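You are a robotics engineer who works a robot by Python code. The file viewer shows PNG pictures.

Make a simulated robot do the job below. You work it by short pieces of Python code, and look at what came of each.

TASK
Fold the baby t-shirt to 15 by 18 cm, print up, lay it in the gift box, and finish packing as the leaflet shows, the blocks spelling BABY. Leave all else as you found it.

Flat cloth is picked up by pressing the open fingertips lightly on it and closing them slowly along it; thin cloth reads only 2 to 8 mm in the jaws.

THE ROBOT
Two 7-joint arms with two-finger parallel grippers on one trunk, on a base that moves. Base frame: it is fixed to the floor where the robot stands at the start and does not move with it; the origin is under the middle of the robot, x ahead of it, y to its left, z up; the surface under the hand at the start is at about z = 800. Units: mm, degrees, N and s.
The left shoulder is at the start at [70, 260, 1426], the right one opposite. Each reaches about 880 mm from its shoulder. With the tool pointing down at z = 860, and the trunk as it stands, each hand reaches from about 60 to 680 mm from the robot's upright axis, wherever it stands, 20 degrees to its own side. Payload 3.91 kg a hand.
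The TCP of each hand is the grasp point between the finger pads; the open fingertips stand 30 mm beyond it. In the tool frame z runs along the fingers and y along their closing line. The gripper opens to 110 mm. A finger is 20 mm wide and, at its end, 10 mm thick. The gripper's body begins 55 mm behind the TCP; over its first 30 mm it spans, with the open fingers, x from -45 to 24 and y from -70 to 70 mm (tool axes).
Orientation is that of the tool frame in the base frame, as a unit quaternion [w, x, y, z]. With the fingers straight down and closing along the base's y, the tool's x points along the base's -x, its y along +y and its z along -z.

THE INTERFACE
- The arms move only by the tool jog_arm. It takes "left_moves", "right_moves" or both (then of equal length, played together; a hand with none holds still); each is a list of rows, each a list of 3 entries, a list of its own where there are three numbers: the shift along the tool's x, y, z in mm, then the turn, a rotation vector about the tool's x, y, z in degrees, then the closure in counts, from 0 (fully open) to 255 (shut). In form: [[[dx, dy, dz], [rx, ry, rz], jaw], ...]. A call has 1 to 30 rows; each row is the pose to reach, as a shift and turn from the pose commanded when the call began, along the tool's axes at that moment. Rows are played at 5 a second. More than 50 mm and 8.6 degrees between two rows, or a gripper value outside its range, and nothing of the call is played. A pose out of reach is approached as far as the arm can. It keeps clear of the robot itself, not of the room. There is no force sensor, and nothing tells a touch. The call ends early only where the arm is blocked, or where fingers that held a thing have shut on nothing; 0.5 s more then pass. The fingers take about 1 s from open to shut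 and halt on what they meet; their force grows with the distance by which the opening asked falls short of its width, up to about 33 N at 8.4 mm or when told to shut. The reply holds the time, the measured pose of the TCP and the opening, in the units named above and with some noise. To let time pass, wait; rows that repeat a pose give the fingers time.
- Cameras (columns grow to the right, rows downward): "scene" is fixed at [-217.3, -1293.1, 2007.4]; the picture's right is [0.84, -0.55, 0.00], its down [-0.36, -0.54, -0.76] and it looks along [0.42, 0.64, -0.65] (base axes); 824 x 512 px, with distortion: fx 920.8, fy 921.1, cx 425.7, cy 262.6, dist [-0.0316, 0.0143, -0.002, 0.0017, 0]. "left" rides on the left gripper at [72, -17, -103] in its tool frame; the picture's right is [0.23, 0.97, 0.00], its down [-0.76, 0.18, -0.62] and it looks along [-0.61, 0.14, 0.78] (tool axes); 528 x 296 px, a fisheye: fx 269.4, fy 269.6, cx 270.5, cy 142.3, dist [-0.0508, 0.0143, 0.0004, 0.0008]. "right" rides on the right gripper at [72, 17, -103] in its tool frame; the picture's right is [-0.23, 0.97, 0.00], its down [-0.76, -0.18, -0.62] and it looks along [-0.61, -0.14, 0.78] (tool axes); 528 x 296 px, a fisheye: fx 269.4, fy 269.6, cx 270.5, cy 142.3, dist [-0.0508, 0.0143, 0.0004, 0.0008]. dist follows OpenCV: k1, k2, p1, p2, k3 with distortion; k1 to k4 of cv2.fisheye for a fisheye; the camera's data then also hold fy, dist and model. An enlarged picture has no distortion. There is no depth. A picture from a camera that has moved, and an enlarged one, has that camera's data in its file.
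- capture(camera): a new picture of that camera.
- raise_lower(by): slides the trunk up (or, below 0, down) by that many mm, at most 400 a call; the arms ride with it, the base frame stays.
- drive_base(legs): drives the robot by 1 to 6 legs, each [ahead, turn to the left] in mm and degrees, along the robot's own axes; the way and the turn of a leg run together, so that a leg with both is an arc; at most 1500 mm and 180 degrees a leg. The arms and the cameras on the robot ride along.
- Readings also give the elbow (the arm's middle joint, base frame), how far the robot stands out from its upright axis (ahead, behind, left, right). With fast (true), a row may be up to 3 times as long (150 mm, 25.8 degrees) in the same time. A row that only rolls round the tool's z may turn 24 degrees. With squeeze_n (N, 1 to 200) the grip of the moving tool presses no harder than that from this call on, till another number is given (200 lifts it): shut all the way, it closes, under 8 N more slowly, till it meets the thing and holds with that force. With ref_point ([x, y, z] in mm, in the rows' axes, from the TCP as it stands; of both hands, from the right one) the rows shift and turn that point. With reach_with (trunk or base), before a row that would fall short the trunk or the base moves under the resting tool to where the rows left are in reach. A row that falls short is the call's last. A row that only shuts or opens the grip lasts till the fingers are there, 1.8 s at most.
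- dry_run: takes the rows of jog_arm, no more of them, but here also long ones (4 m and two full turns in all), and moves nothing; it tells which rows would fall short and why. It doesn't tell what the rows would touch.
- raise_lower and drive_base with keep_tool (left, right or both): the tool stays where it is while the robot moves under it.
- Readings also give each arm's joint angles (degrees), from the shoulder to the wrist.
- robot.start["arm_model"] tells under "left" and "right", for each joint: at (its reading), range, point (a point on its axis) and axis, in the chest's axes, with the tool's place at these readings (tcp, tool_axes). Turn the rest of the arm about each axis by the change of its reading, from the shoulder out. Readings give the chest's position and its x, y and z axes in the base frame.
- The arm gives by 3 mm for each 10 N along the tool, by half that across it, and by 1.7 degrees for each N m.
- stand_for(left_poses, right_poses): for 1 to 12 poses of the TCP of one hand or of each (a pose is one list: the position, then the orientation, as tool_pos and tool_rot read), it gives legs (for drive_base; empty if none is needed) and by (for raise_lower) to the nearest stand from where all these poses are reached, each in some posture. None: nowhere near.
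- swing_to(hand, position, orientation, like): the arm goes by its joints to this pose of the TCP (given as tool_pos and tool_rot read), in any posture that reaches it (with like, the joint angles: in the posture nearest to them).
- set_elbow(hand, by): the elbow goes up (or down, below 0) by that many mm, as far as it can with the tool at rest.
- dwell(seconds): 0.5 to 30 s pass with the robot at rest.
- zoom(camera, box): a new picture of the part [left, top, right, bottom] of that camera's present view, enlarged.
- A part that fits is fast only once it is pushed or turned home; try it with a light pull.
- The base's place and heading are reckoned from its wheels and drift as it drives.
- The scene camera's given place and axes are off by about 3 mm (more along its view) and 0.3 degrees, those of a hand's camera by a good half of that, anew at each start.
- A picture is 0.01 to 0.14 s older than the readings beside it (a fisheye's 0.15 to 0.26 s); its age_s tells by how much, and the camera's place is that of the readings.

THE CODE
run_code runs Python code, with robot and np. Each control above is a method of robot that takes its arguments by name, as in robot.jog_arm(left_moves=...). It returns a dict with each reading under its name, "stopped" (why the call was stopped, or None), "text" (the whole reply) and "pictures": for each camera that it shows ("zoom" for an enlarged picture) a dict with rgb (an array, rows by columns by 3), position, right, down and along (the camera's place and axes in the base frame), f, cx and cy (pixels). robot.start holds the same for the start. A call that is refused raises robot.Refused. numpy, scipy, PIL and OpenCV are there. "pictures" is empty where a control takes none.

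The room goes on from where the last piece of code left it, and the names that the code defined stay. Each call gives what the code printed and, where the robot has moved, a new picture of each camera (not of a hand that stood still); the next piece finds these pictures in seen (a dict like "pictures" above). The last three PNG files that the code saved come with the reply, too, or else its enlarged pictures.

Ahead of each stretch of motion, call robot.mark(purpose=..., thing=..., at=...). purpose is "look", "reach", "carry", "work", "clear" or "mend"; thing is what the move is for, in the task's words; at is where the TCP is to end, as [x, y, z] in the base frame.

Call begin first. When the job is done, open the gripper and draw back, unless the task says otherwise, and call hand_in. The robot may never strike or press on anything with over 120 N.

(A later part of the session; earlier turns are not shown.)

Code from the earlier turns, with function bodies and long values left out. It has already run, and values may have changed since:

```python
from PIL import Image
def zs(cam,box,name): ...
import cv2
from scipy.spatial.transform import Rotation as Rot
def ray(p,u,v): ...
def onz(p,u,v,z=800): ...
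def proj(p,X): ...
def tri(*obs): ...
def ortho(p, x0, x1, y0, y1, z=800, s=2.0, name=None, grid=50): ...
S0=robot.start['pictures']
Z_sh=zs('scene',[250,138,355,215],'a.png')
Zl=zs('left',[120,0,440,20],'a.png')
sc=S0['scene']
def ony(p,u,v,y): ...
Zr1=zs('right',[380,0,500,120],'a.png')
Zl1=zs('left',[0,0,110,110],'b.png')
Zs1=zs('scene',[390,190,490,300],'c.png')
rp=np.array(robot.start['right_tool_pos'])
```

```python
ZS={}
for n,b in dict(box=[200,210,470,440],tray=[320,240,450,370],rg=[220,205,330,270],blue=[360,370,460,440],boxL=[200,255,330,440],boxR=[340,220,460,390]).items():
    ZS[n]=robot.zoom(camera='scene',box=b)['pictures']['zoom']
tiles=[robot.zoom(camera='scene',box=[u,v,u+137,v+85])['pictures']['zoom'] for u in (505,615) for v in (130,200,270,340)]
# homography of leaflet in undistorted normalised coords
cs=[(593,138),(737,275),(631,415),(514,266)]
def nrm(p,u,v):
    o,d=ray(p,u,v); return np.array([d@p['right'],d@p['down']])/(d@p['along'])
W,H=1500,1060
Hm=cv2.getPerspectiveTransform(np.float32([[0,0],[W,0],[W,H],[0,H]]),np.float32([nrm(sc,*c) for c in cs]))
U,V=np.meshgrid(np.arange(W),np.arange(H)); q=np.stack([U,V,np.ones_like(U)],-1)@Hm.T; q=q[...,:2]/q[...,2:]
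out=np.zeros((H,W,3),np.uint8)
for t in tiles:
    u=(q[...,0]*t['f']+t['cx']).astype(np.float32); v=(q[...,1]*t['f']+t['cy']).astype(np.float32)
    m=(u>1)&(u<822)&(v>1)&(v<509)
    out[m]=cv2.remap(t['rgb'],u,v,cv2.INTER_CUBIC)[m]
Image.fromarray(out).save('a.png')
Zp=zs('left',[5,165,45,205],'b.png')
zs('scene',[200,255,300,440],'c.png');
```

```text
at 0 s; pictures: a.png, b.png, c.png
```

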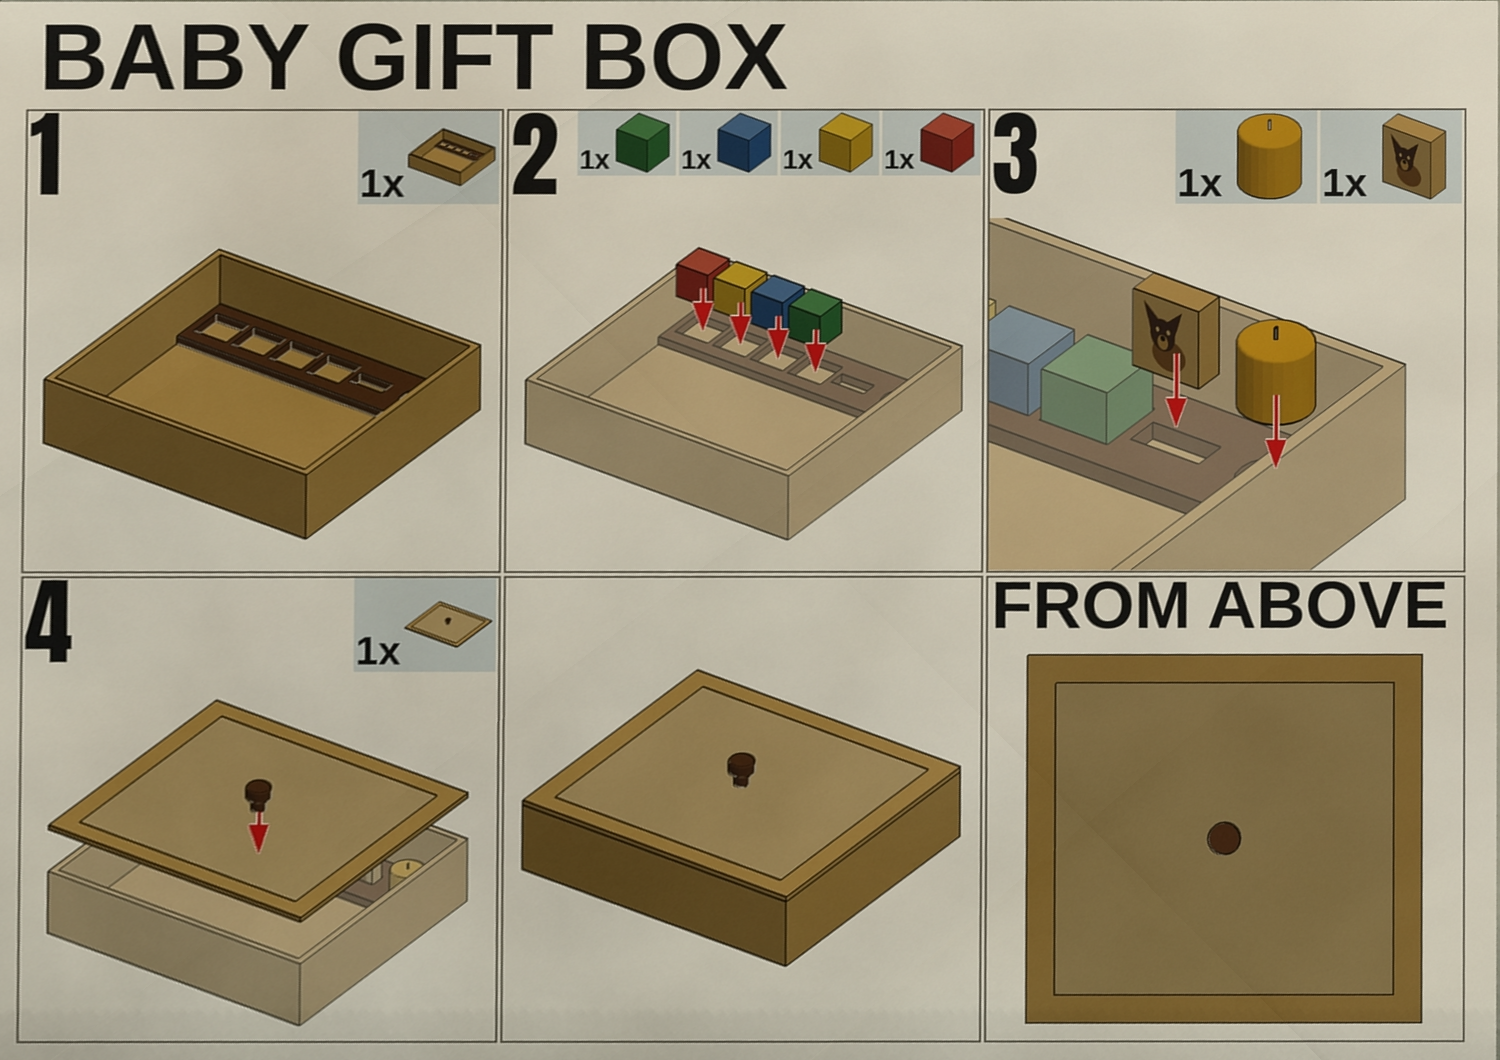

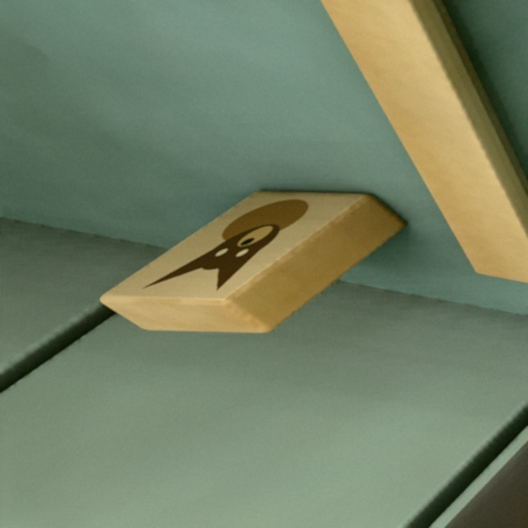

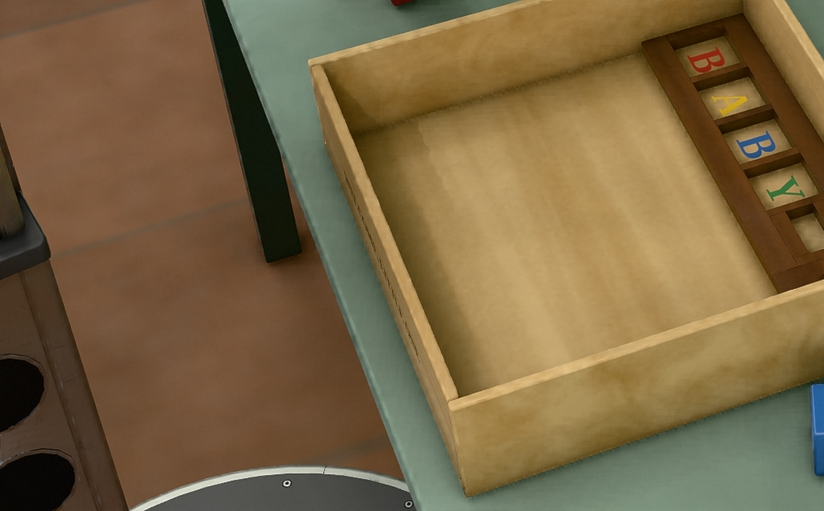

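```python
from scipy.spatial.transform import Slerp
from scipy.interpolate import PchipInterpolator, CubicSpline
R0=np.array([[-1,0,0],[0,1,0],[0,0,-1.]])
def RZ(a): return Rot.from_euler('z',a,degrees=True).as_matrix()
def ori(yaw,pitch=0,roll=0):
    # pitch>0: fingers lean toward heading yaw ; roll>0: fingers lean toward heading yaw+90
    return RZ(yaw)@Rot.from_euler('y',-pitch,degrees=True).as_matrix()@Rot.from_euler('x',roll,degrees=True).as_matrix()@R0
def q2R(q): return Rot.from_quat([q[1],q[2],q[3],q[0]]).as_matrix()
def R2q(R):
    q=Rot.from_matrix(R).as_quat(); return [float(q[3]),float(q[0]),float(q[1]),float(q[2])]
def ypr(R):
    e=Rot.from_matrix(R@R0.T).as_euler('ZYX',degrees=True); return np.array([e[0],-e[1],e[2]])
def cnt(gap): return float(np.clip(255*(1-gap/110.),0,255))
last=robot.start
CMD={h:dict(p=np.array(last[h+'_tool_pos']),R=q2R(last[h+'_tool_rot']),g=110.) for h in('left','right')}
def sync(r,hands=('left','right')):
    global last; last=r
    for h in hands:
        CMD[h]['p']=np.array(r[h+'_tool_pos']);CMD[h]['R']=q2R(r[h+'_tool_rot'])
def show(r=None):
    r=r or last
    for h in('left','right'):
        print(h,np.array(r[h+'_tool_pos']),'ypr',ypr(q2R(r[h+'_tool_rot'])),'gap',r[h+'_finger_gap'],'q',r[h+'_joint angles'],'elb',r[h+'_elbow'])
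    print('t',r['time_s'],'base',r['robot x, y, heading'],'chest',r['chest position'],'stopped',r['stopped'])
def path(h,wps,start=None):
    # wps: (pos, R or None, gap or None); returns dense smooth samples over the knot parameter
    s=start or CMD[h]
    P=[s['p']];Rs=[s['R']];G=[s['g']]
    for w in wps:
        P.append(np.array(w[0],float) if w[0] is not None else P[-1]);Rs.append(w[1] if len(w)>1 and w[1] is not None else Rs[-1]);G.append(w[2] if len(w)>2 and w[2] is not None else G[-1])
    return np.array(P),Rot.from_matrix(np.array(Rs)),np.array(G,float)
def plan(left=None,right=None,v=40,w=7.5,ease=True,lin=False):
    D={h:path(h,x) for h,x in(('left',left),('right',right)) if x}
    n=len(next(iter(D.values()))[0])
    seg=np.full(n-1,1e-3)
    for P,Rs,G in D.values():
        seg=np.maximum(seg,np.linalg.norm(np.diff(P,axis=0),axis=1)/v)
        seg=np.maximum(seg,np.degrees((Rs[:-1].inv()*Rs[1:]).magnitude())/w)
        seg=np.maximum(seg,np.abs(np.diff(G))/25)
    T=np.r_[0,np.cumsum(seg)]
    td=np.linspace(0,T[-1],600)
    F={}
    cost=np.full(599,1e-6)
    for h,(P,Rs,G) in D.items():
        fp=(lambda t,P=P:np.stack([np.interp(t,T,P[:,i]) for i in range(3)],-1)) if lin else PchipInterpolator(T,P)
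        fr=Slerp(T,Rs);F[h]=(fp,fr,G)
        rr=fr(td)
        cost=np.maximum(cost,np.linalg.norm(np.diff(fp(td),axis=0),axis=1)/v)
        cost=np.maximum(cost,np.degrees((rr[:-1].inv()*rr[1:]).magnitude())/w)
        cost=np.maximum(cost,np.abs(np.diff(np.interp(td,T,G)))/25)
    C=np.r_[0,np.cumsum(cost)]
    N=max(1,int(np.ceil(C[-1]+(1.0 if ease and C[-1]>1.5 else 0))))
    wt=np.ones(N)
    if ease and N>=3: wt[0]=wt[-1]=.5
    u=np.cumsum(wt)/wt.sum()*C[-1]
    ts=np.clip(np.interp(u,C,td),0,T[-1])
    return {h:[(np.array(fp(t)),fr(t).as_matrix(),float(np.interp(t,T,G))) for t in ts] for h,(fp,fr,G) in F.items()}
def torows(h,poses):
    s=CMD[h]
    return [[[float(x) for x in s['R'].T@(p-s['p'])],[float(x) for x in Rot.from_matrix(s['R'].T@R).as_rotvec(degrees=True)],int(round(cnt(g)))] for p,R,g in poses]
def play(pl,**kw):
    global last
    n=len(next(iter(pl.values())))
    k=int(np.ceil(n/30)); m=int(np.ceil(n/k))
    for i in range(0,n,m):
        a={h+'_moves':torows(h,p[i:i+m]) for h,p in pl.items()}
        r=robot.jog_arm(**a,**kw); last=r
        for h,p in pl.items():
            e=p[i:i+m][-1]; CMD[h]=dict(p=e[0],R=e[1],g=e[2])
        if r['stopped']:
            print('STOPPED',r['text']); sync(r,tuple(pl)); return r
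    return r
def go(left=None,right=None,v=40,w=7.5,ease=True,lin=False,**kw):
    return play(plan(left,right,v,w,ease,lin),**kw)
def dry(left=None,right=None,**kw):
    pl=plan(left,right,**kw); n=len(next(iter(pl.values())))
    idx=np.unique(np.linspace(0,n-1,min(n,30)).round().astype(int))
    r=robot.dry_run(**{h+'_moves':torows(h,[p[i] for i in idx]) for h,p in pl.items()})
    print(n,'rows;',r['text'][:900])
AM=robot.start['arm_model']
def fk(h,q):
    m=AM[h];T=np.eye(4);pts=[]
    for i in range(7):
        p=np.array(m['point'][i]);pts.append(T[:3,:3]@p+T[:3,3])
        R=Rot.from_rotvec(np.array(m['axis'][i])*np.radians(q[i]-m['at'][i])).as_matrix()
        A=np.eye(4);A[:3,:3]=R;A[:3,3]=p-R@p;T=T@A
    return T[:3,:3]@np.array(m['tcp'])+T[:3,3],T[:3,:3]@np.array(m['tool_axes']).T,np.array(pts)
from scipy.optimize import least_squares
def ik(h,p,R,q0,base=None,zc=None):
    base=last['robot x, y, heading'] if base is None else base; zc=zc or last['chest position'][2]
    B=RZ(base[2]);o=np.array([base[0],base[1],zc])
    pc=B.T@(np.array(p)-o);Rc=B.T@R;rg=np.array(AM[h]['range']);q0=np.clip(q0,rg[:,0]+.1,rg[:,1]-.1)
    def f(q):
        a,b,_=fk(h,q);return np.r_[a-pc,Rot.from_matrix(Rc.T@b).as_rotvec()*300,(q-q0)*.02]
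    s=least_squares(f,q0,bounds=(rg[:,0],rg[:,1]))
    return s.x,float(np.linalg.norm(s.fun[:6])),fk(h,s.x)[2]@B.T+o
print('leg foot',onz(sc,202,348,0), 'blue table',onz(sc,183,40),onz(sc,412,12))
for base,zc in (((85,170,25),1426),((85,170,25),1360)):
    print(base,zc)
    for h,p,y in (('right',(372,232,830),60),('left',(540,315,830),-140),('left',(450,620,1150),-80),('right',(450,230,1150),100),('left',(620,620,840),-80),('right',(620,270,840),100),('right',(280,250,840),100),('left',(280,620,840),-80)):
        q,e,pts=ik(h,p,ori(y),np.array([27,20,0,72,0,-90,0.]),base,zc); print(h,p,q,round(e,1),pts[3])
```

```text
leg foot [283.  709.6   0. ] blue table [ 512.9 1074.1  800. ] [1149.2  866.7  800. ]
(85, 170, 25) 1426
right (372, 232, 830) [ -5.7   4.9 -40.8  98.2  -3.4 -90.8   9.5] 0.0 [ 250.2  -53.  1046.9]
left (540, 315, 830) [ 35.1 -15.1 -43.9  37.3 -40.5 -67.8 -82.6] 0.0 [ 292.8  422.3 1144.7]
left (450, 620, 1150) [  24.5   -0.3   -0.8  103.9   -0.  -115.  -104.2] 108.3 [ 207.5  511.3 1094.8]
right (450, 230, 1150) [  62.8   21.1 -122.2  144.    84.  -115.   -28.9] 111.4 [ 590.8   -4.8 1245.9]
left (620, 620, 840) [ 51.7  -5.8  -4.6  10.4  -0.1 -59.5 -97.5] 32.7 [ 340.3  531.3 1217. ]
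right (620, 270, 840) [ 23.6  -2.3 -13.4  61.  -30.5 -83.6 -31.5] 0.0 [ 410.7   59.7 1092. ]
right (280, 250, 840) [ -5.2   6.  -54.6 100.5 -17.5 -92.7  -2.6] 0.0 [ 249.   -56.5 1047.1]
left (280, 620, 840) [ -0.3  -3.9  29.1  94.3 -57.4 -93.8 -76.8] 0.0 [  65.3  436.3 1047.3]
(85, 170, 25) 1360
right (372, 232, 830) [  -6.5    3.6  -38.8  110.2   -5.9 -103.     9.6] 0.0 [242.6 -48.  980.9]
left (540, 315, 830) [ 33.1 -15.5 -31.9  50.9 -60.2 -83.5 -70.2] 0.0 [ 286.1  421.8 1072.7]
left (450, 620, 1150) [  28.4   -0.4   -0.7  105.6   -0.  -115.  -104.2] 150.9 [ 227.2  520.1 1041.9]
right (450, 230, 1150) [  65.9   20.2 -120.2  144.    84.  -115.   -28.9] 152.8 [ 598.5    5.9 1197.3]
left (620, 620, 840) [ 56.5  -6.1  -4.4  10.7  -0.8 -67.2 -96.8] 2.8 [ 355.9  536.9 1178.6]
right (620, 270, 840) [ 21.2  -6.6  -5.7  75.3 -30.  -98.2 -37.6] 0.0 [ 387.4   75.4 1021.1]
right (280, 250, 840) [  -8.6    3.2  -50.5  112.3  -18.  -105.1   -7.1] 0.0 [223.1 -49.3 982.3]
left (280, 620, 840) [  -1.5   -9.1   27.2  109.4  -28.5 -105.7 -105.1] 0.0 [ 74.  401.4 983.6]
at 0 s; pictures: none, as the robot has not moved
```

```python
robot.mark(purpose='reach',thing='baby t-shirt',at=[490,674,933])
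r=robot.drive_base(legs=[[-110,65],[205,0],[95,-42]]); sync(r); show(r); print(r['text'][:200])
```

```text
left [484.7 676.9 933.5] ypr [23.2  0.   0.1] gap 109.9 q [27.1, 0.9, 2.6, 72.3, -3.0, -99.4, 0.2] elb [204.0, 545.0, 1104.0]
right [ 696.9  136.2 1014.7] ypr [23.2 -0.   0. ] gap 109.9 q [82.2, 33.3, -107.4, 79.7, -67.6, -2.6, 136.9] elb [602.0, -58.0, 1372.0]
t 7.0 base [61.0, 191.5, 23.3] chest [61.4, 192.2, 1426.3] stopped None
time_s: 7.0
left_tool_pos: [484.7, 676.9, 933.5]
left_tool_rot: [0.0, -0.201, 0.98, 0.001]
left_finger_gap: 109.9
left_joint angles: [27.1, 0.9, 2.6, 72.3, -3.0, -99.4, 0.2]
left_elbow: [204.0, 545.0,
at 7 s; pictures: scene, right, left
```

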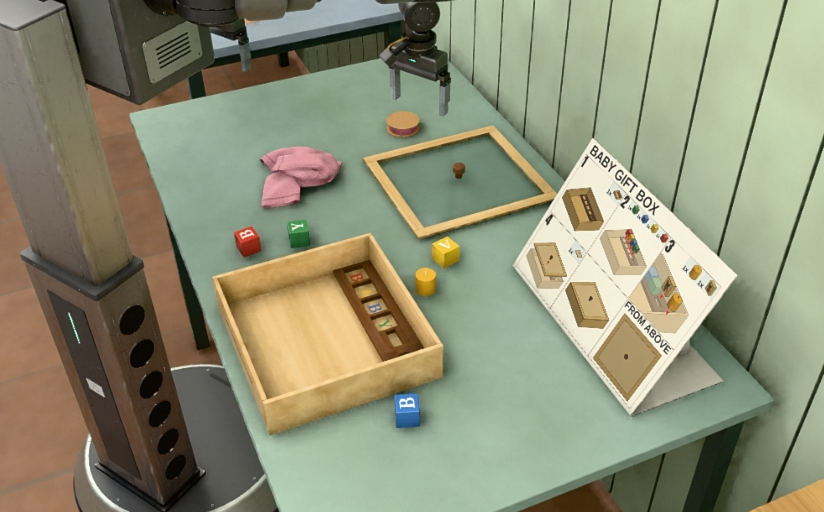

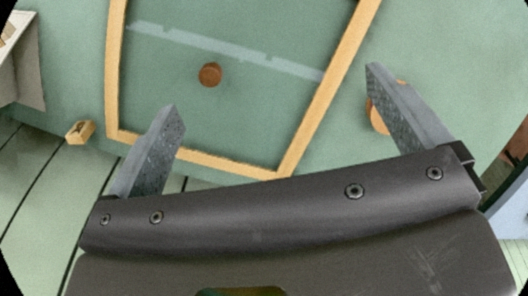

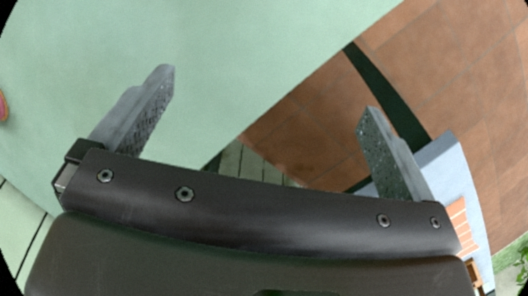

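```python
S1=dict(seen)
ZS['lid']=zs('scene',[355,105,565,245],'a.png')
Zr2=zs('right',[60,60,330,200],'b.png')
Zr2b=robot.zoom(camera='right',box=[60,110,110,160])['pictures']['zoom']
Zr2c=zs('right',[100,0,440,10],'c.png')
print('lid far corners right cam',onz(S1['right'],105,141,810),onz(S1['right'],288,179,810))
print('scene',onz(S1['scene'],557,195,810),onz(S1['scene'],493,126,810),onz(S1['scene'],363,158,810),onz(S1['scene'],418,236,810))
print('table near left',onz(S1['scene'],130,113))
```

```text
lid far corners right cam [ 913.4 -112.9  810. ] [938.2 209.2 810. ]
scene [915.8 -88.5 810. ] [965.8 215.  810. ] [633.2 268.8 810. ] [583.8 -41.7 810. ]
table near left [252.8 776.  800. ]
at 7 s; pictures: a.png, b.png, c.png
```

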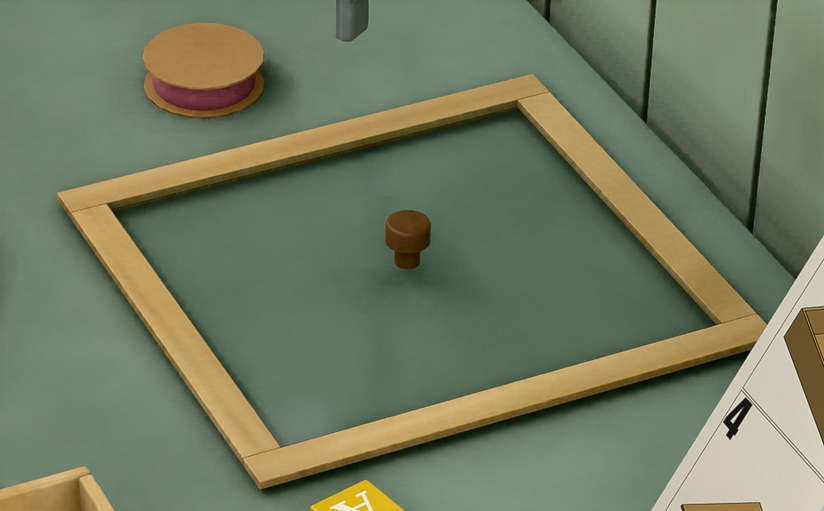

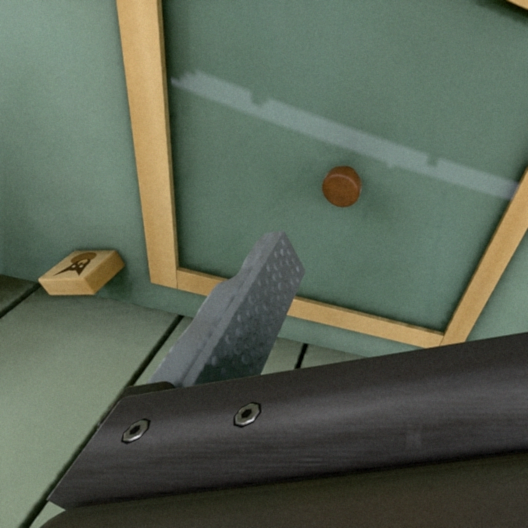

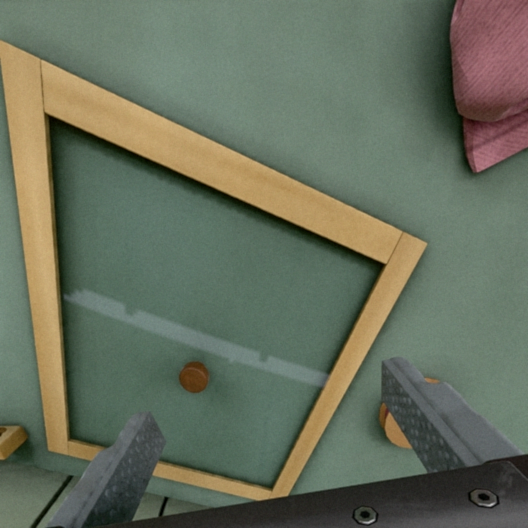

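```python
ptsR=[(427,243),(386,264),(403,231),(47,114),(41,59),(68,441),(66,455),(272,488)]
ptsS=[(57,194),(106,205),(69,213),(280,447),(243,458),(721,323),(755,314),(516,101)]
for a,b in zip(ptsR,ptsS):
    print(onz(Zr2c,*a,811),onz(ZS['lid'],*b,811),tri((Zr2c,*a),(ZS['lid'],*b)))
print('start left cam',onz(Zl,207,393,811),onz(Zl,166,409,811),onz(Zl,175,381,811))
print('sleeve corner',tri((Zr2c,475,173),(Z_sh,673,155)),onz(Zr2c,475,173,808),onz(Zl,240,334,808))
```

```text
[619.2 259.6 811. ] [631.6 267.2 811. ] (array([621.1, 252.1, 824.2]), [2.2, 2.2])
[639.  232.3 811. ] [651.2 239.7 811. ] (array([640.6, 226.4, 823.1]), [2.7, 2.7])
[615.2 236.4 811. ] [627.3 244.8 811. ] (array([617.1, 230.4, 823.6]), [2.0, 2.0])
[597.6 -31.4 811. ] [608.7 -25.6 811. ] (array([601.2, -30.5, 816.5]), [3.6, 3.6])
[573.3 -28.9 811. ] [585.4 -22.5 811. ] (array([577.7, -27.7, 817.3]), [3.8, 3.8])
[883.9 -78.5 811. ] [895.8 -70.4 811. ] (array([885.8, -77.6, 815.4]), [4.3, 4.3])
[907.7 -86.  811. ] [918.7 -74.4 811. ] (array([907.3, -83.6, 817.3]), [3.9, 3.9])
[919.5 186.4 811. ] [938.2 195.7 811. ] (array([926.4, 186.8, 813.5]), [6.8, 6.8])
start left cam [621.1 261.8 811. ] [641.4 233.4 811. ] [617.  237.8 811. ]
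sleeve corner (array([576.1, 266.6, 823.8]), [0.6, 0.6]) [573.1 274.7 808. ] [575.  276.3 808. ]
at 7 s; pictures: none, as the robot has not moved
```

```python
CAL=[(ZS['lid'],b,onz(Zr2c,*a,811)) for a,b in zip(ptsR[:7],ptsS[:7])]
SC=dict(w=np.zeros(3),t=np.zeros(3))
def fx(p,w=None,t=None):
    w=SC['w'] if w is None else w; t=SC['t'] if t is None else t
    R=Rot.from_rotvec(w,degrees=True).as_matrix(); q=dict(p)
    for k in('right','down','along'): q[k]=R@np.array(p[k])
    q['position']=np.array(p['position'])+t; return q
def calib(CAL,st=3.,sw=.3):
    def f(x):
        res=[]
        for p,uv,X in CAL:
            o,d=ray(fx(p,x[:3],x[3:]),*uv); e=(X-o)-d*((X-o)@d); res+=list(e/1.5)
        return np.r_[res,x[:3]/sw,x[3:]/st]
    s=least_squares(f,np.zeros(6)); SC['w']=s.x[:3];SC['t']=s.x[3:]; print(np.round(s.x,2).tolist(),'rms',np.sqrt(np.mean(s.fun[:-6]**2))*1.5)
calib(CAL)
def sz(box,name=None):
    p=fx(robot.zoom(camera='scene',box=box)['pictures']['zoom'])
    if name: Image.fromarray(p['rgb']).save(name)
    return p
ortho(fx(Z_sh),300,620,160,420,z=808,s=3,name='a.png',grid=20)
ortho(Zl,400,620,160,420,z=808,s=3,name='b.png',grid=20)
print(tri((Zl,240,334),(fx(Z_sh),673,155)),tri((Zr2c,475,173),(fx(Z_sh),673,155)))
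Zr3=zs('right',[330,0,528,5],'c.png')
```

```text
[-0.06, 0.27, 0.03, -2.16, -2.22, 1.56] rms 1.0549303731651003
(array([574.6, 276.2, 809.7]), [0.0, 0.0]) (array([573.5, 273.3, 811.6]), [0.3, 0.3])
at 7 s; pictures: a.png, b.png, c.png
```

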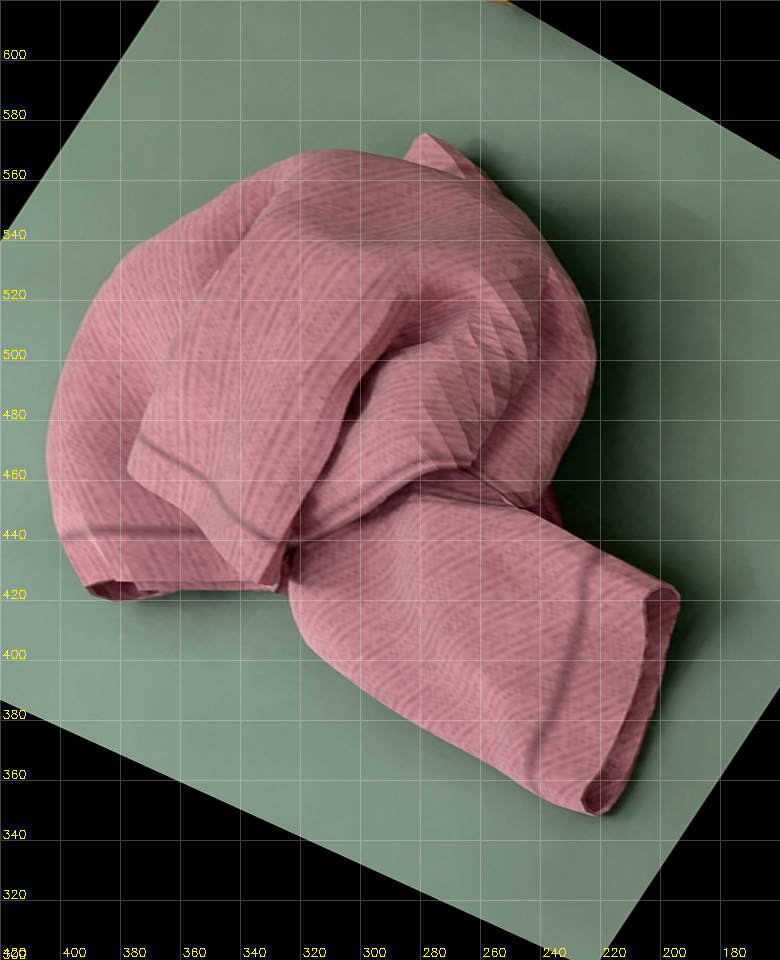

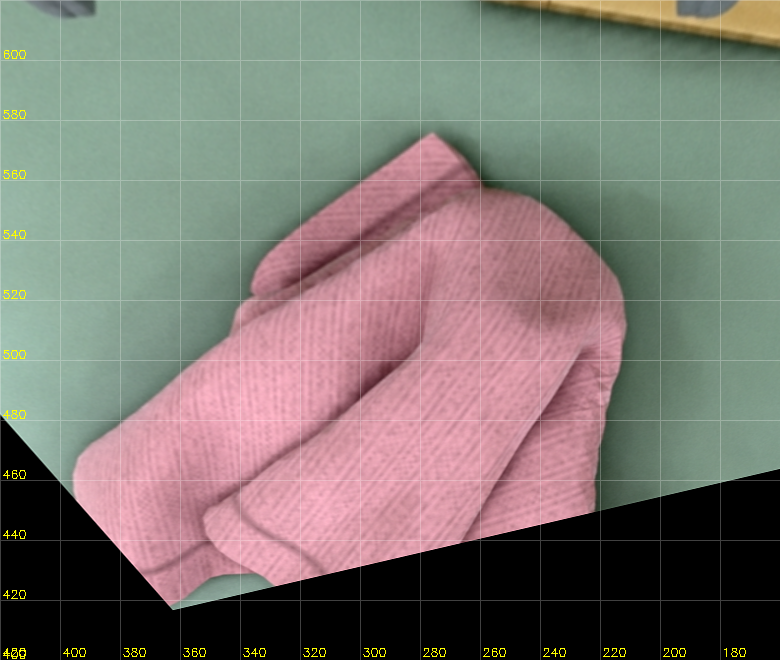

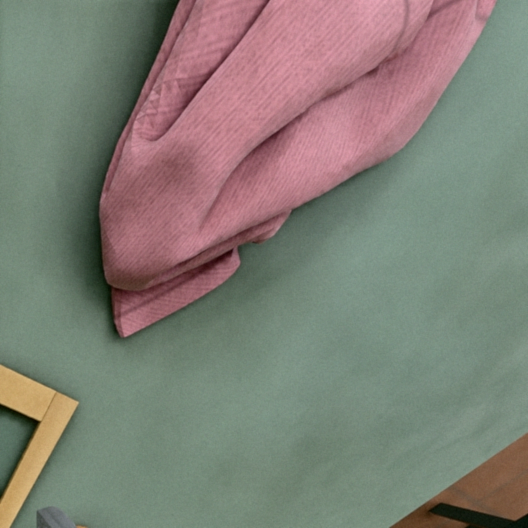

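```python
Lw=[((545,480,965),ori(-60),90),((585,340,915),ori(-139,15),70)]
Rw=[((520,165,985),ori(42),90),((358,222,915),ori(62,10),60)]
dry(left=Lw,right=Rw)
dry(left=Lw+[((545,310,828),ori(-139,15),70)],right=Rw+[((365,236,829),ori(62,10),60)])
```

```text
23 rows; left hand would fall short: row 5, 6, 7, 8, 9, 10, 11, 12, 13, 14, 15, 16, 17, 18, 19, 20, 21, 22, 23 (row 5: the arm would meet the robot's body; short by 18.0 mm and 7.0 degrees; the last pose is in reach with the trunk moved by -150.0 mm; with reach_with the robot looks for a place from which the rows are in reach)
26 rows; left hand would fall short: row 6, 7, 8, 9, 10, 11, 12, 13, 14, 15, 16, 17, 18, 19, 20, 21, 22, 23, 24, 25, 26 (row 6: the arm would meet the robot's body; short by 19.0 mm and 7.0 degrees; the last pose is in reach with the trunk moved by -150.0 mm; with reach_with the robot looks for a place from which the rows are in reach)
at 7 s; pictures: scene
```

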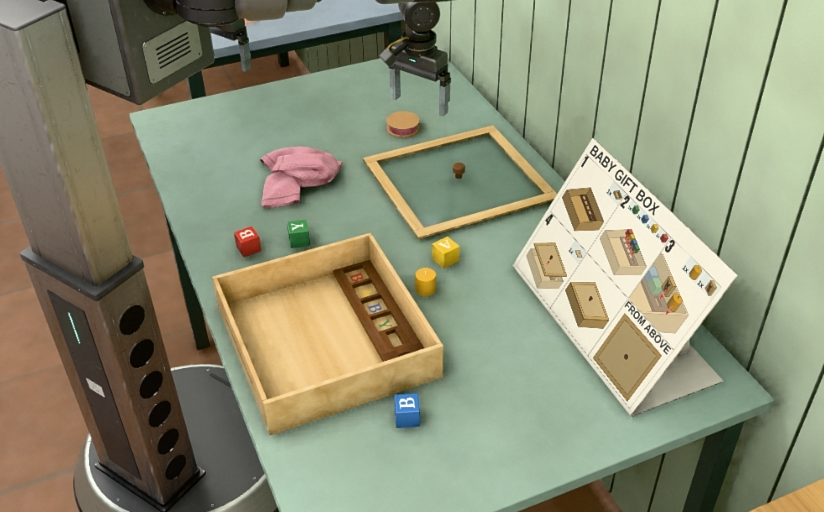

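```python
def D(**k):
    pl=plan(k.get('left'),k.get('right')); n=len(next(iter(pl.values())))
    idx=np.unique(np.linspace(0,n-1,min(n,30)).round().astype(int))
    r=robot.dry_run(**{h+'_moves':torows(h,[p[i] for i in idx]) for h,p in pl.items()})
    t=r['text']; import re
    t=re.sub(r'row (\d+)(, \d+)*, (\d+)',r'rows \1..\3',t).replace('with reach_with the robot looks for a place from which the rows are in reach','')
    print(n,'rows;',t[:600]); return r
r=D(left=[((545,480,933),ori(23),90)]); print({k:v for k,v in r.items() if k not in('text','pictures')})
D(left=[((545,480,920),ori(-60),90)])
D(left=[((485,677,933),ori(-60),90)])
D(left=[((545,480,920),ori(-60),90),((585,340,900),ori(-139,15),70)])
D(left=[((545,480,920),ori(-60),90),((585,340,900),ori(-139,0),70),((545,310,828),ori(-139,0),70)])
D(left=[((545,480,920),ori(30),90),((545,310,900),ori(41,0),70),((545,310,828),ori(41,0),70)])
for zc in (1426,1360,1300):
    for R in (ori(-139,15),ori(-139,0),ori(41,0)):
        for p in ((585,340,915),(545,310,828)):
            q,e,pts=ik('left',p,R,np.array([27,10,0,72,0,-90,-60.]),zc=zc); print(zc,p,q,round(e,1),pts[3])
```

```text
7 rows; every row is in reach
{'stopped': None, 'every row is in reach': ''}
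13 rows; every row is in reach
13 rows; every row is in reach
23 rows; left hand would fall short: rows 21..23 (row 21: the arm would meet the robot's body; short by 12.0 mm and 7.0 degrees; the last pose is in reach with the trunk moved by -150.0 mm; )
25 rows; left hand would fall short: rows 22..25 (row 22: the arm would meet the robot's body; short by 14.0 mm and 7.0 degrees; the last pose is in reach with the trunk moved by -100.0 mm; )
13 rows; left hand would fall short: rows 11..13 (row 11: the arm would meet the robot's body; short by 9.0 mm and 1.0 degrees; the last pose is in reach with the trunk moved by -100.0 mm; )
1426 (585, 340, 915) [  50.5  -23.   -11.3   15.7  -27.2  -79.  -110.5] 5.9 [ 346.   430.5 1229.8]
1426 (545, 310, 828) [  40.9  -23.   -18.1   17.   -19.8  -70.2 -114.9] 18.4 [ 311.7  412.1 1184.8]
1426 (585, 340, 915) [  38.6  -19.8  -27.5   41.5  -27.3  -83.4 -101.9] 0.0 [ 299.   423.1 1168.6]
1426 (545, 310, 828) [  35.4  -21.5  -36.6   28.5  -16.3  -68.  -105.7] 0.0 [ 286.2  401.7 1159.1]
1426 (585, 340, 915) [ 34.4 -23.  -28.6  45.2   9.9 -85.7  43.9] 0.0 [ 284.4  395.1 1158.8]
1426 (545, 310, 828) [ 32.4 -23.  -32.9  31.3  -2.5 -70.3  59.4] 0.1 [ 275.3  389.2 1151.6]
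1360 (585, 340, 915) [  35.4  -23.   -21.9   56.3   18.5 -106.6 -149. ] 28.1 [ 289.4  400.6 1096.6]
1360 (545, 310, 828) [  39.7  -23.   -14.6   30.2  -33.3  -84.5 -102.6] 0.0 [ 307.3  412.  1113.6]
1360 (585, 340, 915) [  36.3  -21.7  -20.    55.4  -33.3  -98.1 -100.4] 0.0 [ 292.2  411.1 1097.4]
1360 (545, 310, 828) [ 31.  -18.8 -32.   50.3 -29.3 -85.4 -96.6] 0.0 [ 264.4  412.8 1071.2]
1360 (585, 340, 915) [ 35.4 -23.  -35.4  55.8  32.  -98.2  27.2] 0.0 [ 287.6  393.4 1096.4]
1360 (545, 310, 828) [ 26.8 -23.  -35.4  52.   21.9 -86.5  37.2] 0.0 [ 249.5  377.  1066.9]
1300 (585, 340, 915) [  40.6  -23.   -29.3   57.7   36.3 -115.  -160.5] 18.5 [ 309.7  405.7 1057.7]
1300 (545, 310, 828) [  28.6  -23.   -28.1   61.2   23.3 -106.2 -149.4] 20.9 [ 258.7  384.3 1012.4]
1300 (585, 340, 915) [  35.2  -23.   -24.2   67.3   -9.8 -108.7 -120.2] 0.0 [ 288.5  399.  1035.9]
1300 (545, 310, 828) [ 28.6 -21.1 -25.1  62.5 -33.5 -98.7 -97. ] 0.0 [ 256.8  397.2 1007.8]
1300 (585, 340, 915) [  39.9  -21.1  -42.8   62.2   42.9 -110.    21.8] 0.0 [ 303.4  409.2 1049.7]
1300 (545, 310, 828) [ 29.9 -23.  -44.   58.7  47.8 -98.   18.5] 0.0 [ 261.7  378.6 1016.4]
at 7 s; pictures: scene
```

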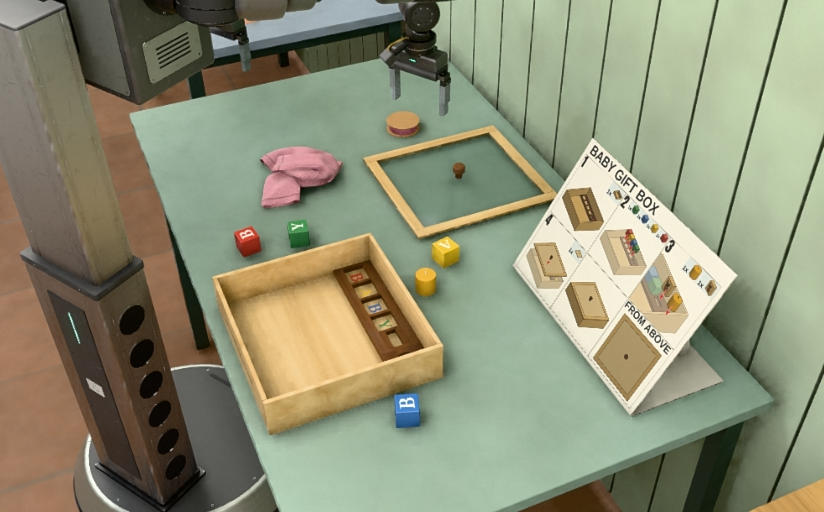

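```python
import re
def D2(left=None,right=None,head=None,dz=0,db=(0,0),sub=30):
    b=last['robot x, y, heading']; o=np.array([b[0],b[1],0.]); a=0 if head is None else b[2]-head
    def tr(ws):
        if not ws: return None
        return [(RZ(a)@(np.array(w[0],float)-o-[db[0],db[1],0])+o-[0,0,dz],RZ(a)@w[1],w[2] if len(w)>2 else None) for w in ws]
    pl=plan(tr(left),tr(right)); n=len(next(iter(pl.values())))
    idx=np.unique(np.linspace(0,n-1,min(n,sub)).round().astype(int))
    r=robot.dry_run(**{h+'_moves':torows(h,[p[i] for i in idx]) for h,p in pl.items()})
    t=re.sub(r'row (\d+)(, \d+)*, (\d+)',r'rows \1..\3',r['text']).replace('with reach_with the robot looks for a place from which the rows are in reach','')
    m=re.findall(r'\(row (\d+)',t)
    print('head',head,'dz',dz,len(idx),'rows;',t[:420],[ [pl[h][idx[int(k)-1]][0].round() for h in pl] for k in m])
Lw=[((545,480,900),ori(-60),90),((580,338,890),ori(-139,10),70),((545,310,828),ori(-139,10),70)]
Rw=[((520,165,950),ori(42),90),((360,226,890),ori(62,0),60),((365,236,829),ori(62,0),60)]
for head,dz in((None,-100),(None,-150),(8,0),(10,-60),(12,-100)):
    D2(left=Lw,right=Rw,head=head,dz=dz)
```

```text
head None dz -100 25 rows; left hand would fall short: rows 4..25 (row 4: the arm would meet the robot's body; short by 21.0 mm and 7.0 degrees; another posture of the arm reaches the last pose; )
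right hand would fall short: rows 18..21 (row 18: joint 5, 7 at its end (1 is at the shoulder); short by 20.0 mm and 2.0 degrees; another posture of the arm reaches the last pose; ) [[array([506., 610., 964.]), array([ 641.,  142., 1035.])], [array([571., 397., 997.]), array([ 404.,  198., 1030.])]]
head None dz -150 25 rows; left hand would fall short: rows 3..25 (row 3: the arm would meet the robot's body; short by 24.0 mm and 7.0 degrees; another posture of the arm reaches the last pose; )
right hand would fall short: rows 16..25 (row 16: joint 7 at its end (1 is at the shoulder); short by 22.0 mm and 2.0 degrees; another posture of the arm reaches the last pose; ) [[array([500., 629., 973.]), array([ 657.,  140., 1047.])], [array([ 563.,  422., 1049.]), array([ 441.,  186., 1091.])]]
head 8 dz 0 23 rows; every row is in reach []
head 10 dz -60 23 rows; left hand would fall short: rows 4..23 (row 4: the arm would meet the robot's body; short by 11.0 mm and 7.0 degrees; another posture of the arm reaches the last pose; ) [[array([471., 644., 948.]), array([ 625.,  203., 1014.])]]
head 12 dz -100 24 rows; left hand would fall short: rows 3..24 (row 3: the arm would meet the robot's body; short by 13.0 mm and 7.0 degrees; another posture of the arm reaches the last pose; ) [[array([481., 651., 958.]), array([ 649.,  176., 1031.])]]
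at 7 s; pictures: scene
```

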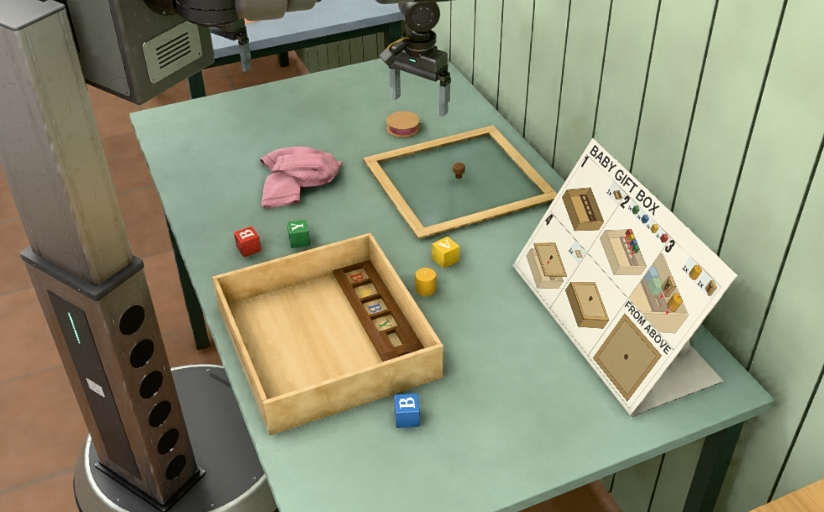

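```python
for roll,z in((60,1200),(75,1230)):
    L2=Lw+[((520,380,920),ori(-120,0,10),0),((470,520,1080),ori(-95,0,roll*.7),0),((470,600,z),ori(-90,0,roll),0)]
    R2=Rw+[((380,230,920),ori(65,0,-10),0),((440,210,1080),ori(85,0,-roll*.7),0),((470,210,z),ori(90,0,-roll),0)]
    D2(left=L2,right=R2,head=8)
    D2(left=L2,right=R2,head=12)
for h,p,R in (('right',(365,236,829),ori(62)),('right',(470,210,1200),ori(90,0,-60)),('right',(590,230,850),ori(85,0,0)),('right',(260,250,850),ori(85,0,0))):
    for q0 in ([82,33,-107,80,-67,-2.6,137],[20,30,-40,80,-20,-70,0]):
        q,e,pts=ik(h,p,R,np.array(q0,float),base=(61,191.5,8)); print(h,p,q,round(e,1),pts[3])
```

```text
head 8 dz 0 30 rows; left hand would fall short: row 30 (row 30: the arm would meet the robot's body; short by 5.0 mm and 1.0 degrees; another posture of the arm reaches the last pose; )
right hand would fall short: rows 25..30 (row 25: joint 2, 5 at its end (1 is at the shoulder); short by 27.0 mm and 6.0 degrees; the last pose is in reach with the trunk moved by -450.0 mm; ) [[array([ 348.,  693., 1200.]), array([ 451.,  317., 1200.])], [array([ 391.,  577., 1027.]), array([ 401.,  310., 1027.])]]
head 12 dz 0 30 rows; right hand would fall short: rows 25..30 (row 25: joint 2, 5, 7 at its end (1 is at the shoulder); short by 21.0 mm and 5.0 degrees; no clear posture reaches the last pose from here; it does with the base -100.0 mm ahead and 0.0 to the left and the trunk moved by -150.0; it does with the tool turned by [-6.0, 29.0, 0.0] degrees about the base axes; ) [[array([ 418.,  551., 1024.]), array([ 408.,  286., 1024.])]]
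head 8 dz 0 30 rows; right hand would fall short: rows 24..30 (row 24: joint 2, 5 at its end (1 is at the shoulder); short by 48.0 mm and 14.0 degrees; no clear posture reaches the last pose from here; it does with the base -100.0 mm ahead and 0.0 to the left and the trunk moved by -300.0; it does with the tool turned by [8.0, -29.0, 0.0] degrees about the base axes; ) [[array([ 392.,  575., 1022.]), array([ 400.,  310., 1022.])]]
head 12 dz 0 30 rows; right hand would fall short: rows 24..30 (row 24: joint 2, 5, 7 at its end (1 is at the shoulder); short by 25.0 mm and 8.0 degrees; no clear posture reaches the last pose from here; it does with the base -100.0 mm ahead and 0.0 to the left and the trunk moved by -300.0; it does with the tool turned by [6.0, -29.0, 0.0] degrees about the base axes; ) [[array([ 429.,  533., 1001.]), array([ 398.,  287., 1001.])]]
right (365, 236, 829) [  57.1   -5.8 -121.9   82.5  -58.   -28.9  125.3] 0.0 [ 459.3   49.7 1209.7]
right (365, 236, 829) [  1.6  -1.6 -44.2  87.8 -16.2 -90.1   6.5] 0.0 [ 194.4  -19.7 1049.6]
right (470, 210, 1200) [ 121.   -23.  -124.4  134.1  -84.   -27.   165.9] 74.1 [ 438.4  155.  1585.7]
right (470, 210, 1200) [   6.5  -18.8  -18.   143.   -84.  -115.    -6. ] 48.0 [ 217.1   83.1 1077. ]
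right (590, 230, 850) [  68.8  -11.5 -137.1   45.7  -44.4   10.9   83.8] 0.0 [ 483.2   85.4 1273. ]
right (590, 230, 850) [ 31.3  -8.2 -25.4  49.2 -35.4 -78.8 -16.3] 0.0 [ 372.    40.4 1122.4]
right (260, 250, 850) [  53.8  -14.3 -126.1   92.2  -65.6  -35.9  123.1] 0.0 [ 427.    99.5 1198.7]
right (260, 250, 850) [ -2.9   1.5 -58.   97.2 -21.  -94.6   1.9] 0.0 [ 161.   -40.9 1047.1]
at 7 s; pictures: scene
```

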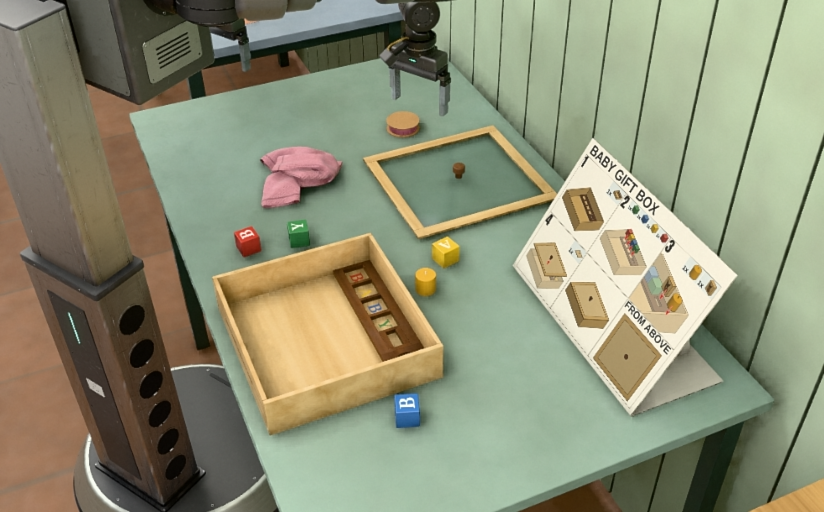

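```python
base=(61,191.5,8)
def W(pc,base=base,zc=1426.3): return RZ(base[2])@pc+[base[0],base[1],zc]
q0=np.array(last['right_joint angles'])
for tgt,R in(((372,205,915),ori(62,0)),((420,150,930),ori(50,0))):
    q1,e,pts=ik('right',tgt,R,np.array([10,15,-45,90,-20,-85,0.]),base=base); print(q1,e,pts[3])
    for s in np.linspace(0,1,7):
        p,Rr,pts=fk('right',q0+(q1-q0)*s); print('  ',W(p),ypr(RZ(8)@Rr))
for f,z,roll in((450,1200,60),(500,1200,65),(520,1230,75),(450,1100,45),(400,1000,20)):
    for h,sg in(('left',1),('right',-1)):
        q,e,pts=ik(h,(f,sg*185,z),ori(-90*sg,0,roll*sg),np.array([10,10,0,100,0,-80,-80*sg]),base=(0,0,0)); print(h,f,z,roll,q,round(e,1),pts[3])
```

```text
[  -2.7   -2.3  -37.7  106.8  -12.1 -106.5   -4.7] 0.0047669306679315624 [ 168.4  -21.7 1048.3]
   [ 659.   -30.1 1014.7] [ 8.  -0.1 -0. ]
   [628.8  96.3 957.5] [35.  12.5  3.5]
   [583.3 205.1 937.4] [52.8 25.6 -0.2]
   [540.7 272.2 942. ] [63.  32.3 -8.6]
   [503.2 287.4 946.4] [ 65.3  29.3 -14.3]
   [453.9 258.2 934.8] [ 62.6  17.1 -12.1]
   [372. 205. 915.] [62.  0. -0.]
[  -2.    -1.5  -27.4  110.1   -6.9 -109.2   -8.1] 0.006239596734859847 [ 177.2  -30.2 1047.8]
   [ 659.   -30.1 1014.7] [ 8.  -0.1 -0. ]
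   [637.  107.5 969.2] [34.7 14.9  4.4]
   [603.6 219.  965.2] [51.2 30.2  0. ]
   [577.4 276.1 981.8] [59.3 37.8 -9.5]
   [554.8 271.  986.6] [ 58.5  33.8 -15.4]
   [510.1 219.1 963.8] [ 52.7  19.6 -12.5]
   [420. 150. 930.] [50.  0. -0.]
left 450 1200 60 [  60.8   41.4  -91.8  144.    -1.8 -103.1    3.1] 15.5 [ 334.8  487.5 1277.1]
right 450 1200 60 [  62.1   41.4  -93.5  144.    -1.1 -103.1    3.7] 15.6 [ 337.6 -487.3 1282.3]
left 500 1200 65 [   8.2  -23.   -17.   139.    73.6  -62.4 -172. ] 11.3 [ 148.2  104.  1089.3]
right 500 1200 65 [ 27.1  29.1 -36.1 139.5 -44.1 -94.3  -0.9] 0.0 [ 246.5 -428.2 1135.5]
left 520 1230 75 [   4.8  -23.   -12.6  137.8   42.3  -60.3 -145.9] 0.1 [ 128.7  106.1 1084.4]
right 520 1230 75 [ 37.5  29.7 -41.2 138.4 -69.6 -96.5  28.5] 0.0 [ 294.2 -430.1 1171.8]
left 450 1100 45 [  4.5  14.9 -20.  136.3 -31.3 -94.2 -34.1] 0.0 [ 127.8  347.2 1061.3]
right 450 1100 45 [  9.5  24.  -32.  136.2 -19.5 -94.5 -31.3] 0.0 [ 154.  -399.2 1083.3]
left 400 1000 20 [  -3.5    7.1  -18.7  126.4   -5.8 -102.   -64.4] 0.0 [  75.9  296.9 1048.5]
right 400 1000 20 [  -5.4   -1.5   -7.7  126.3  -22.8 -102.2  -61.4] 0.0 [  64.6 -245.7 1047.1]
at 7 s; pictures: none, as the robot has not moved
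```

```python
robot.mark(purpose='reach',thing='baby t-shirt sleeves',at=[365,228,905])
r=robot.drive_base(legs=[[0,-15]]); sync(r)
r=robot.swing_to(hand='right',position=[362,222,905],orientation=R2q(ori(62,14)),like=[0,3,-42,100,-12,-90,0]); sync(r,('right',)); CMD['right'].update(p=np.array([362,222,905.]),R=ori(62,14)); show()
Lw=[((590,450,915),ori(-60,4),90),((575,333,895),ori(-139,10),70)]
D2(left=Lw)
```

```text
left [594.6 552.5 933. ] ypr [8.4 0.  0.1] gap 109.9 q [27.1, 0.9, 2.6, 72.3, -3.0, -99.3, 0.2] elb [289.0, 496.0, 1102.9]
right [362.1 221.9 904.4] ypr [62.1 14.1  0.1] gap 109.9 q [-8.6, 0.4, -35.2, 110.3, -19.6, -89.7, 0.2] elb [135.0, -44.0, 1048.0]
t 12.4 base [60.9, 191.9, 8.5] chest [61.1, 192.7, 1426.1] stopped None
head None dz 0 21 rows; every row is in reach []
at 12 s; pictures: scene, right, left
```

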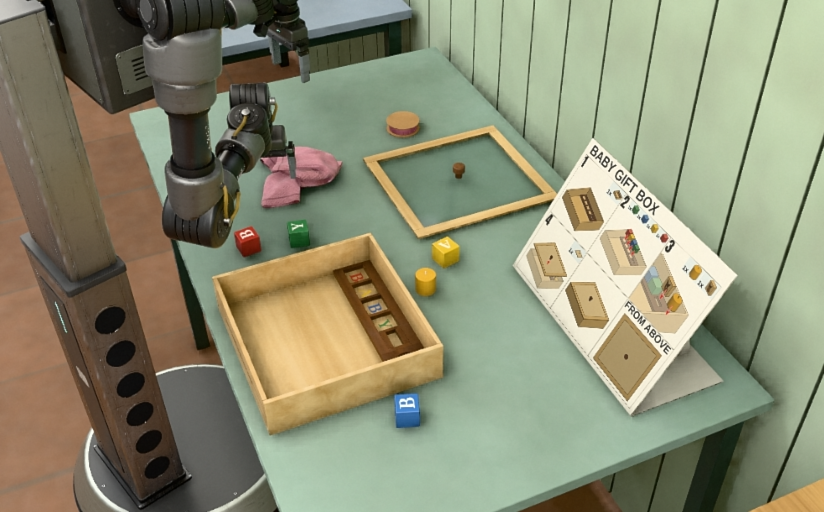

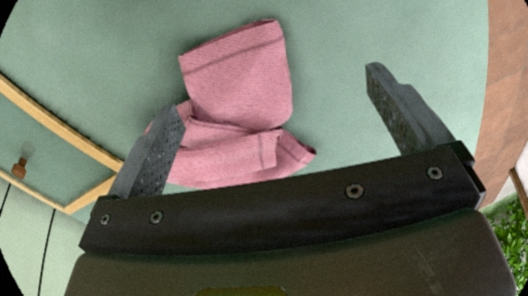

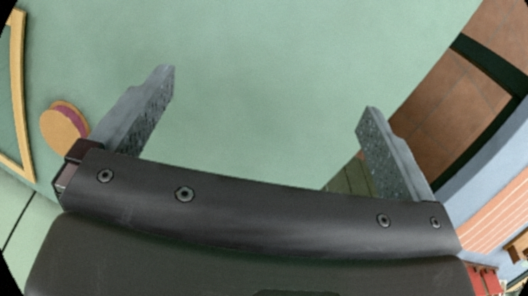

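```python
robot.mark(purpose='reach',thing='baby t-shirt far sleeve',at=[575,333,895])
go(left=Lw); show()
Za=zs('left',[170,10,370,170],'a.png')
Zb=zs('right',[150,10,340,190],'b.png')
ortho(Zb,320,520,160,400,z=808,s=3,name='c.png',grid=20)
```

```text
left [574.7 334.1 894.6] ypr [-138.9   10.2   -0. ] gap 69.9 q [33.8, -10.6, -1.0, 48.7, -59.8, -92.0, -80.0] elb [333.0, 424.0, 1135.0]
right [362.  221.9 904.5] ypr [62.1 14.1 -0. ] gap 109.9 q [-8.5, 0.5, -35.3, 110.3, -19.5, -89.7, 0.3] elb [135.0, -44.0, 1048.0]
t 17.2 base [60.9, 191.9, 8.5] chest [60.7, 192.4, 1426.1] stopped None
at 17 s; pictures: scene, left, a.png, b.png, c.png
```

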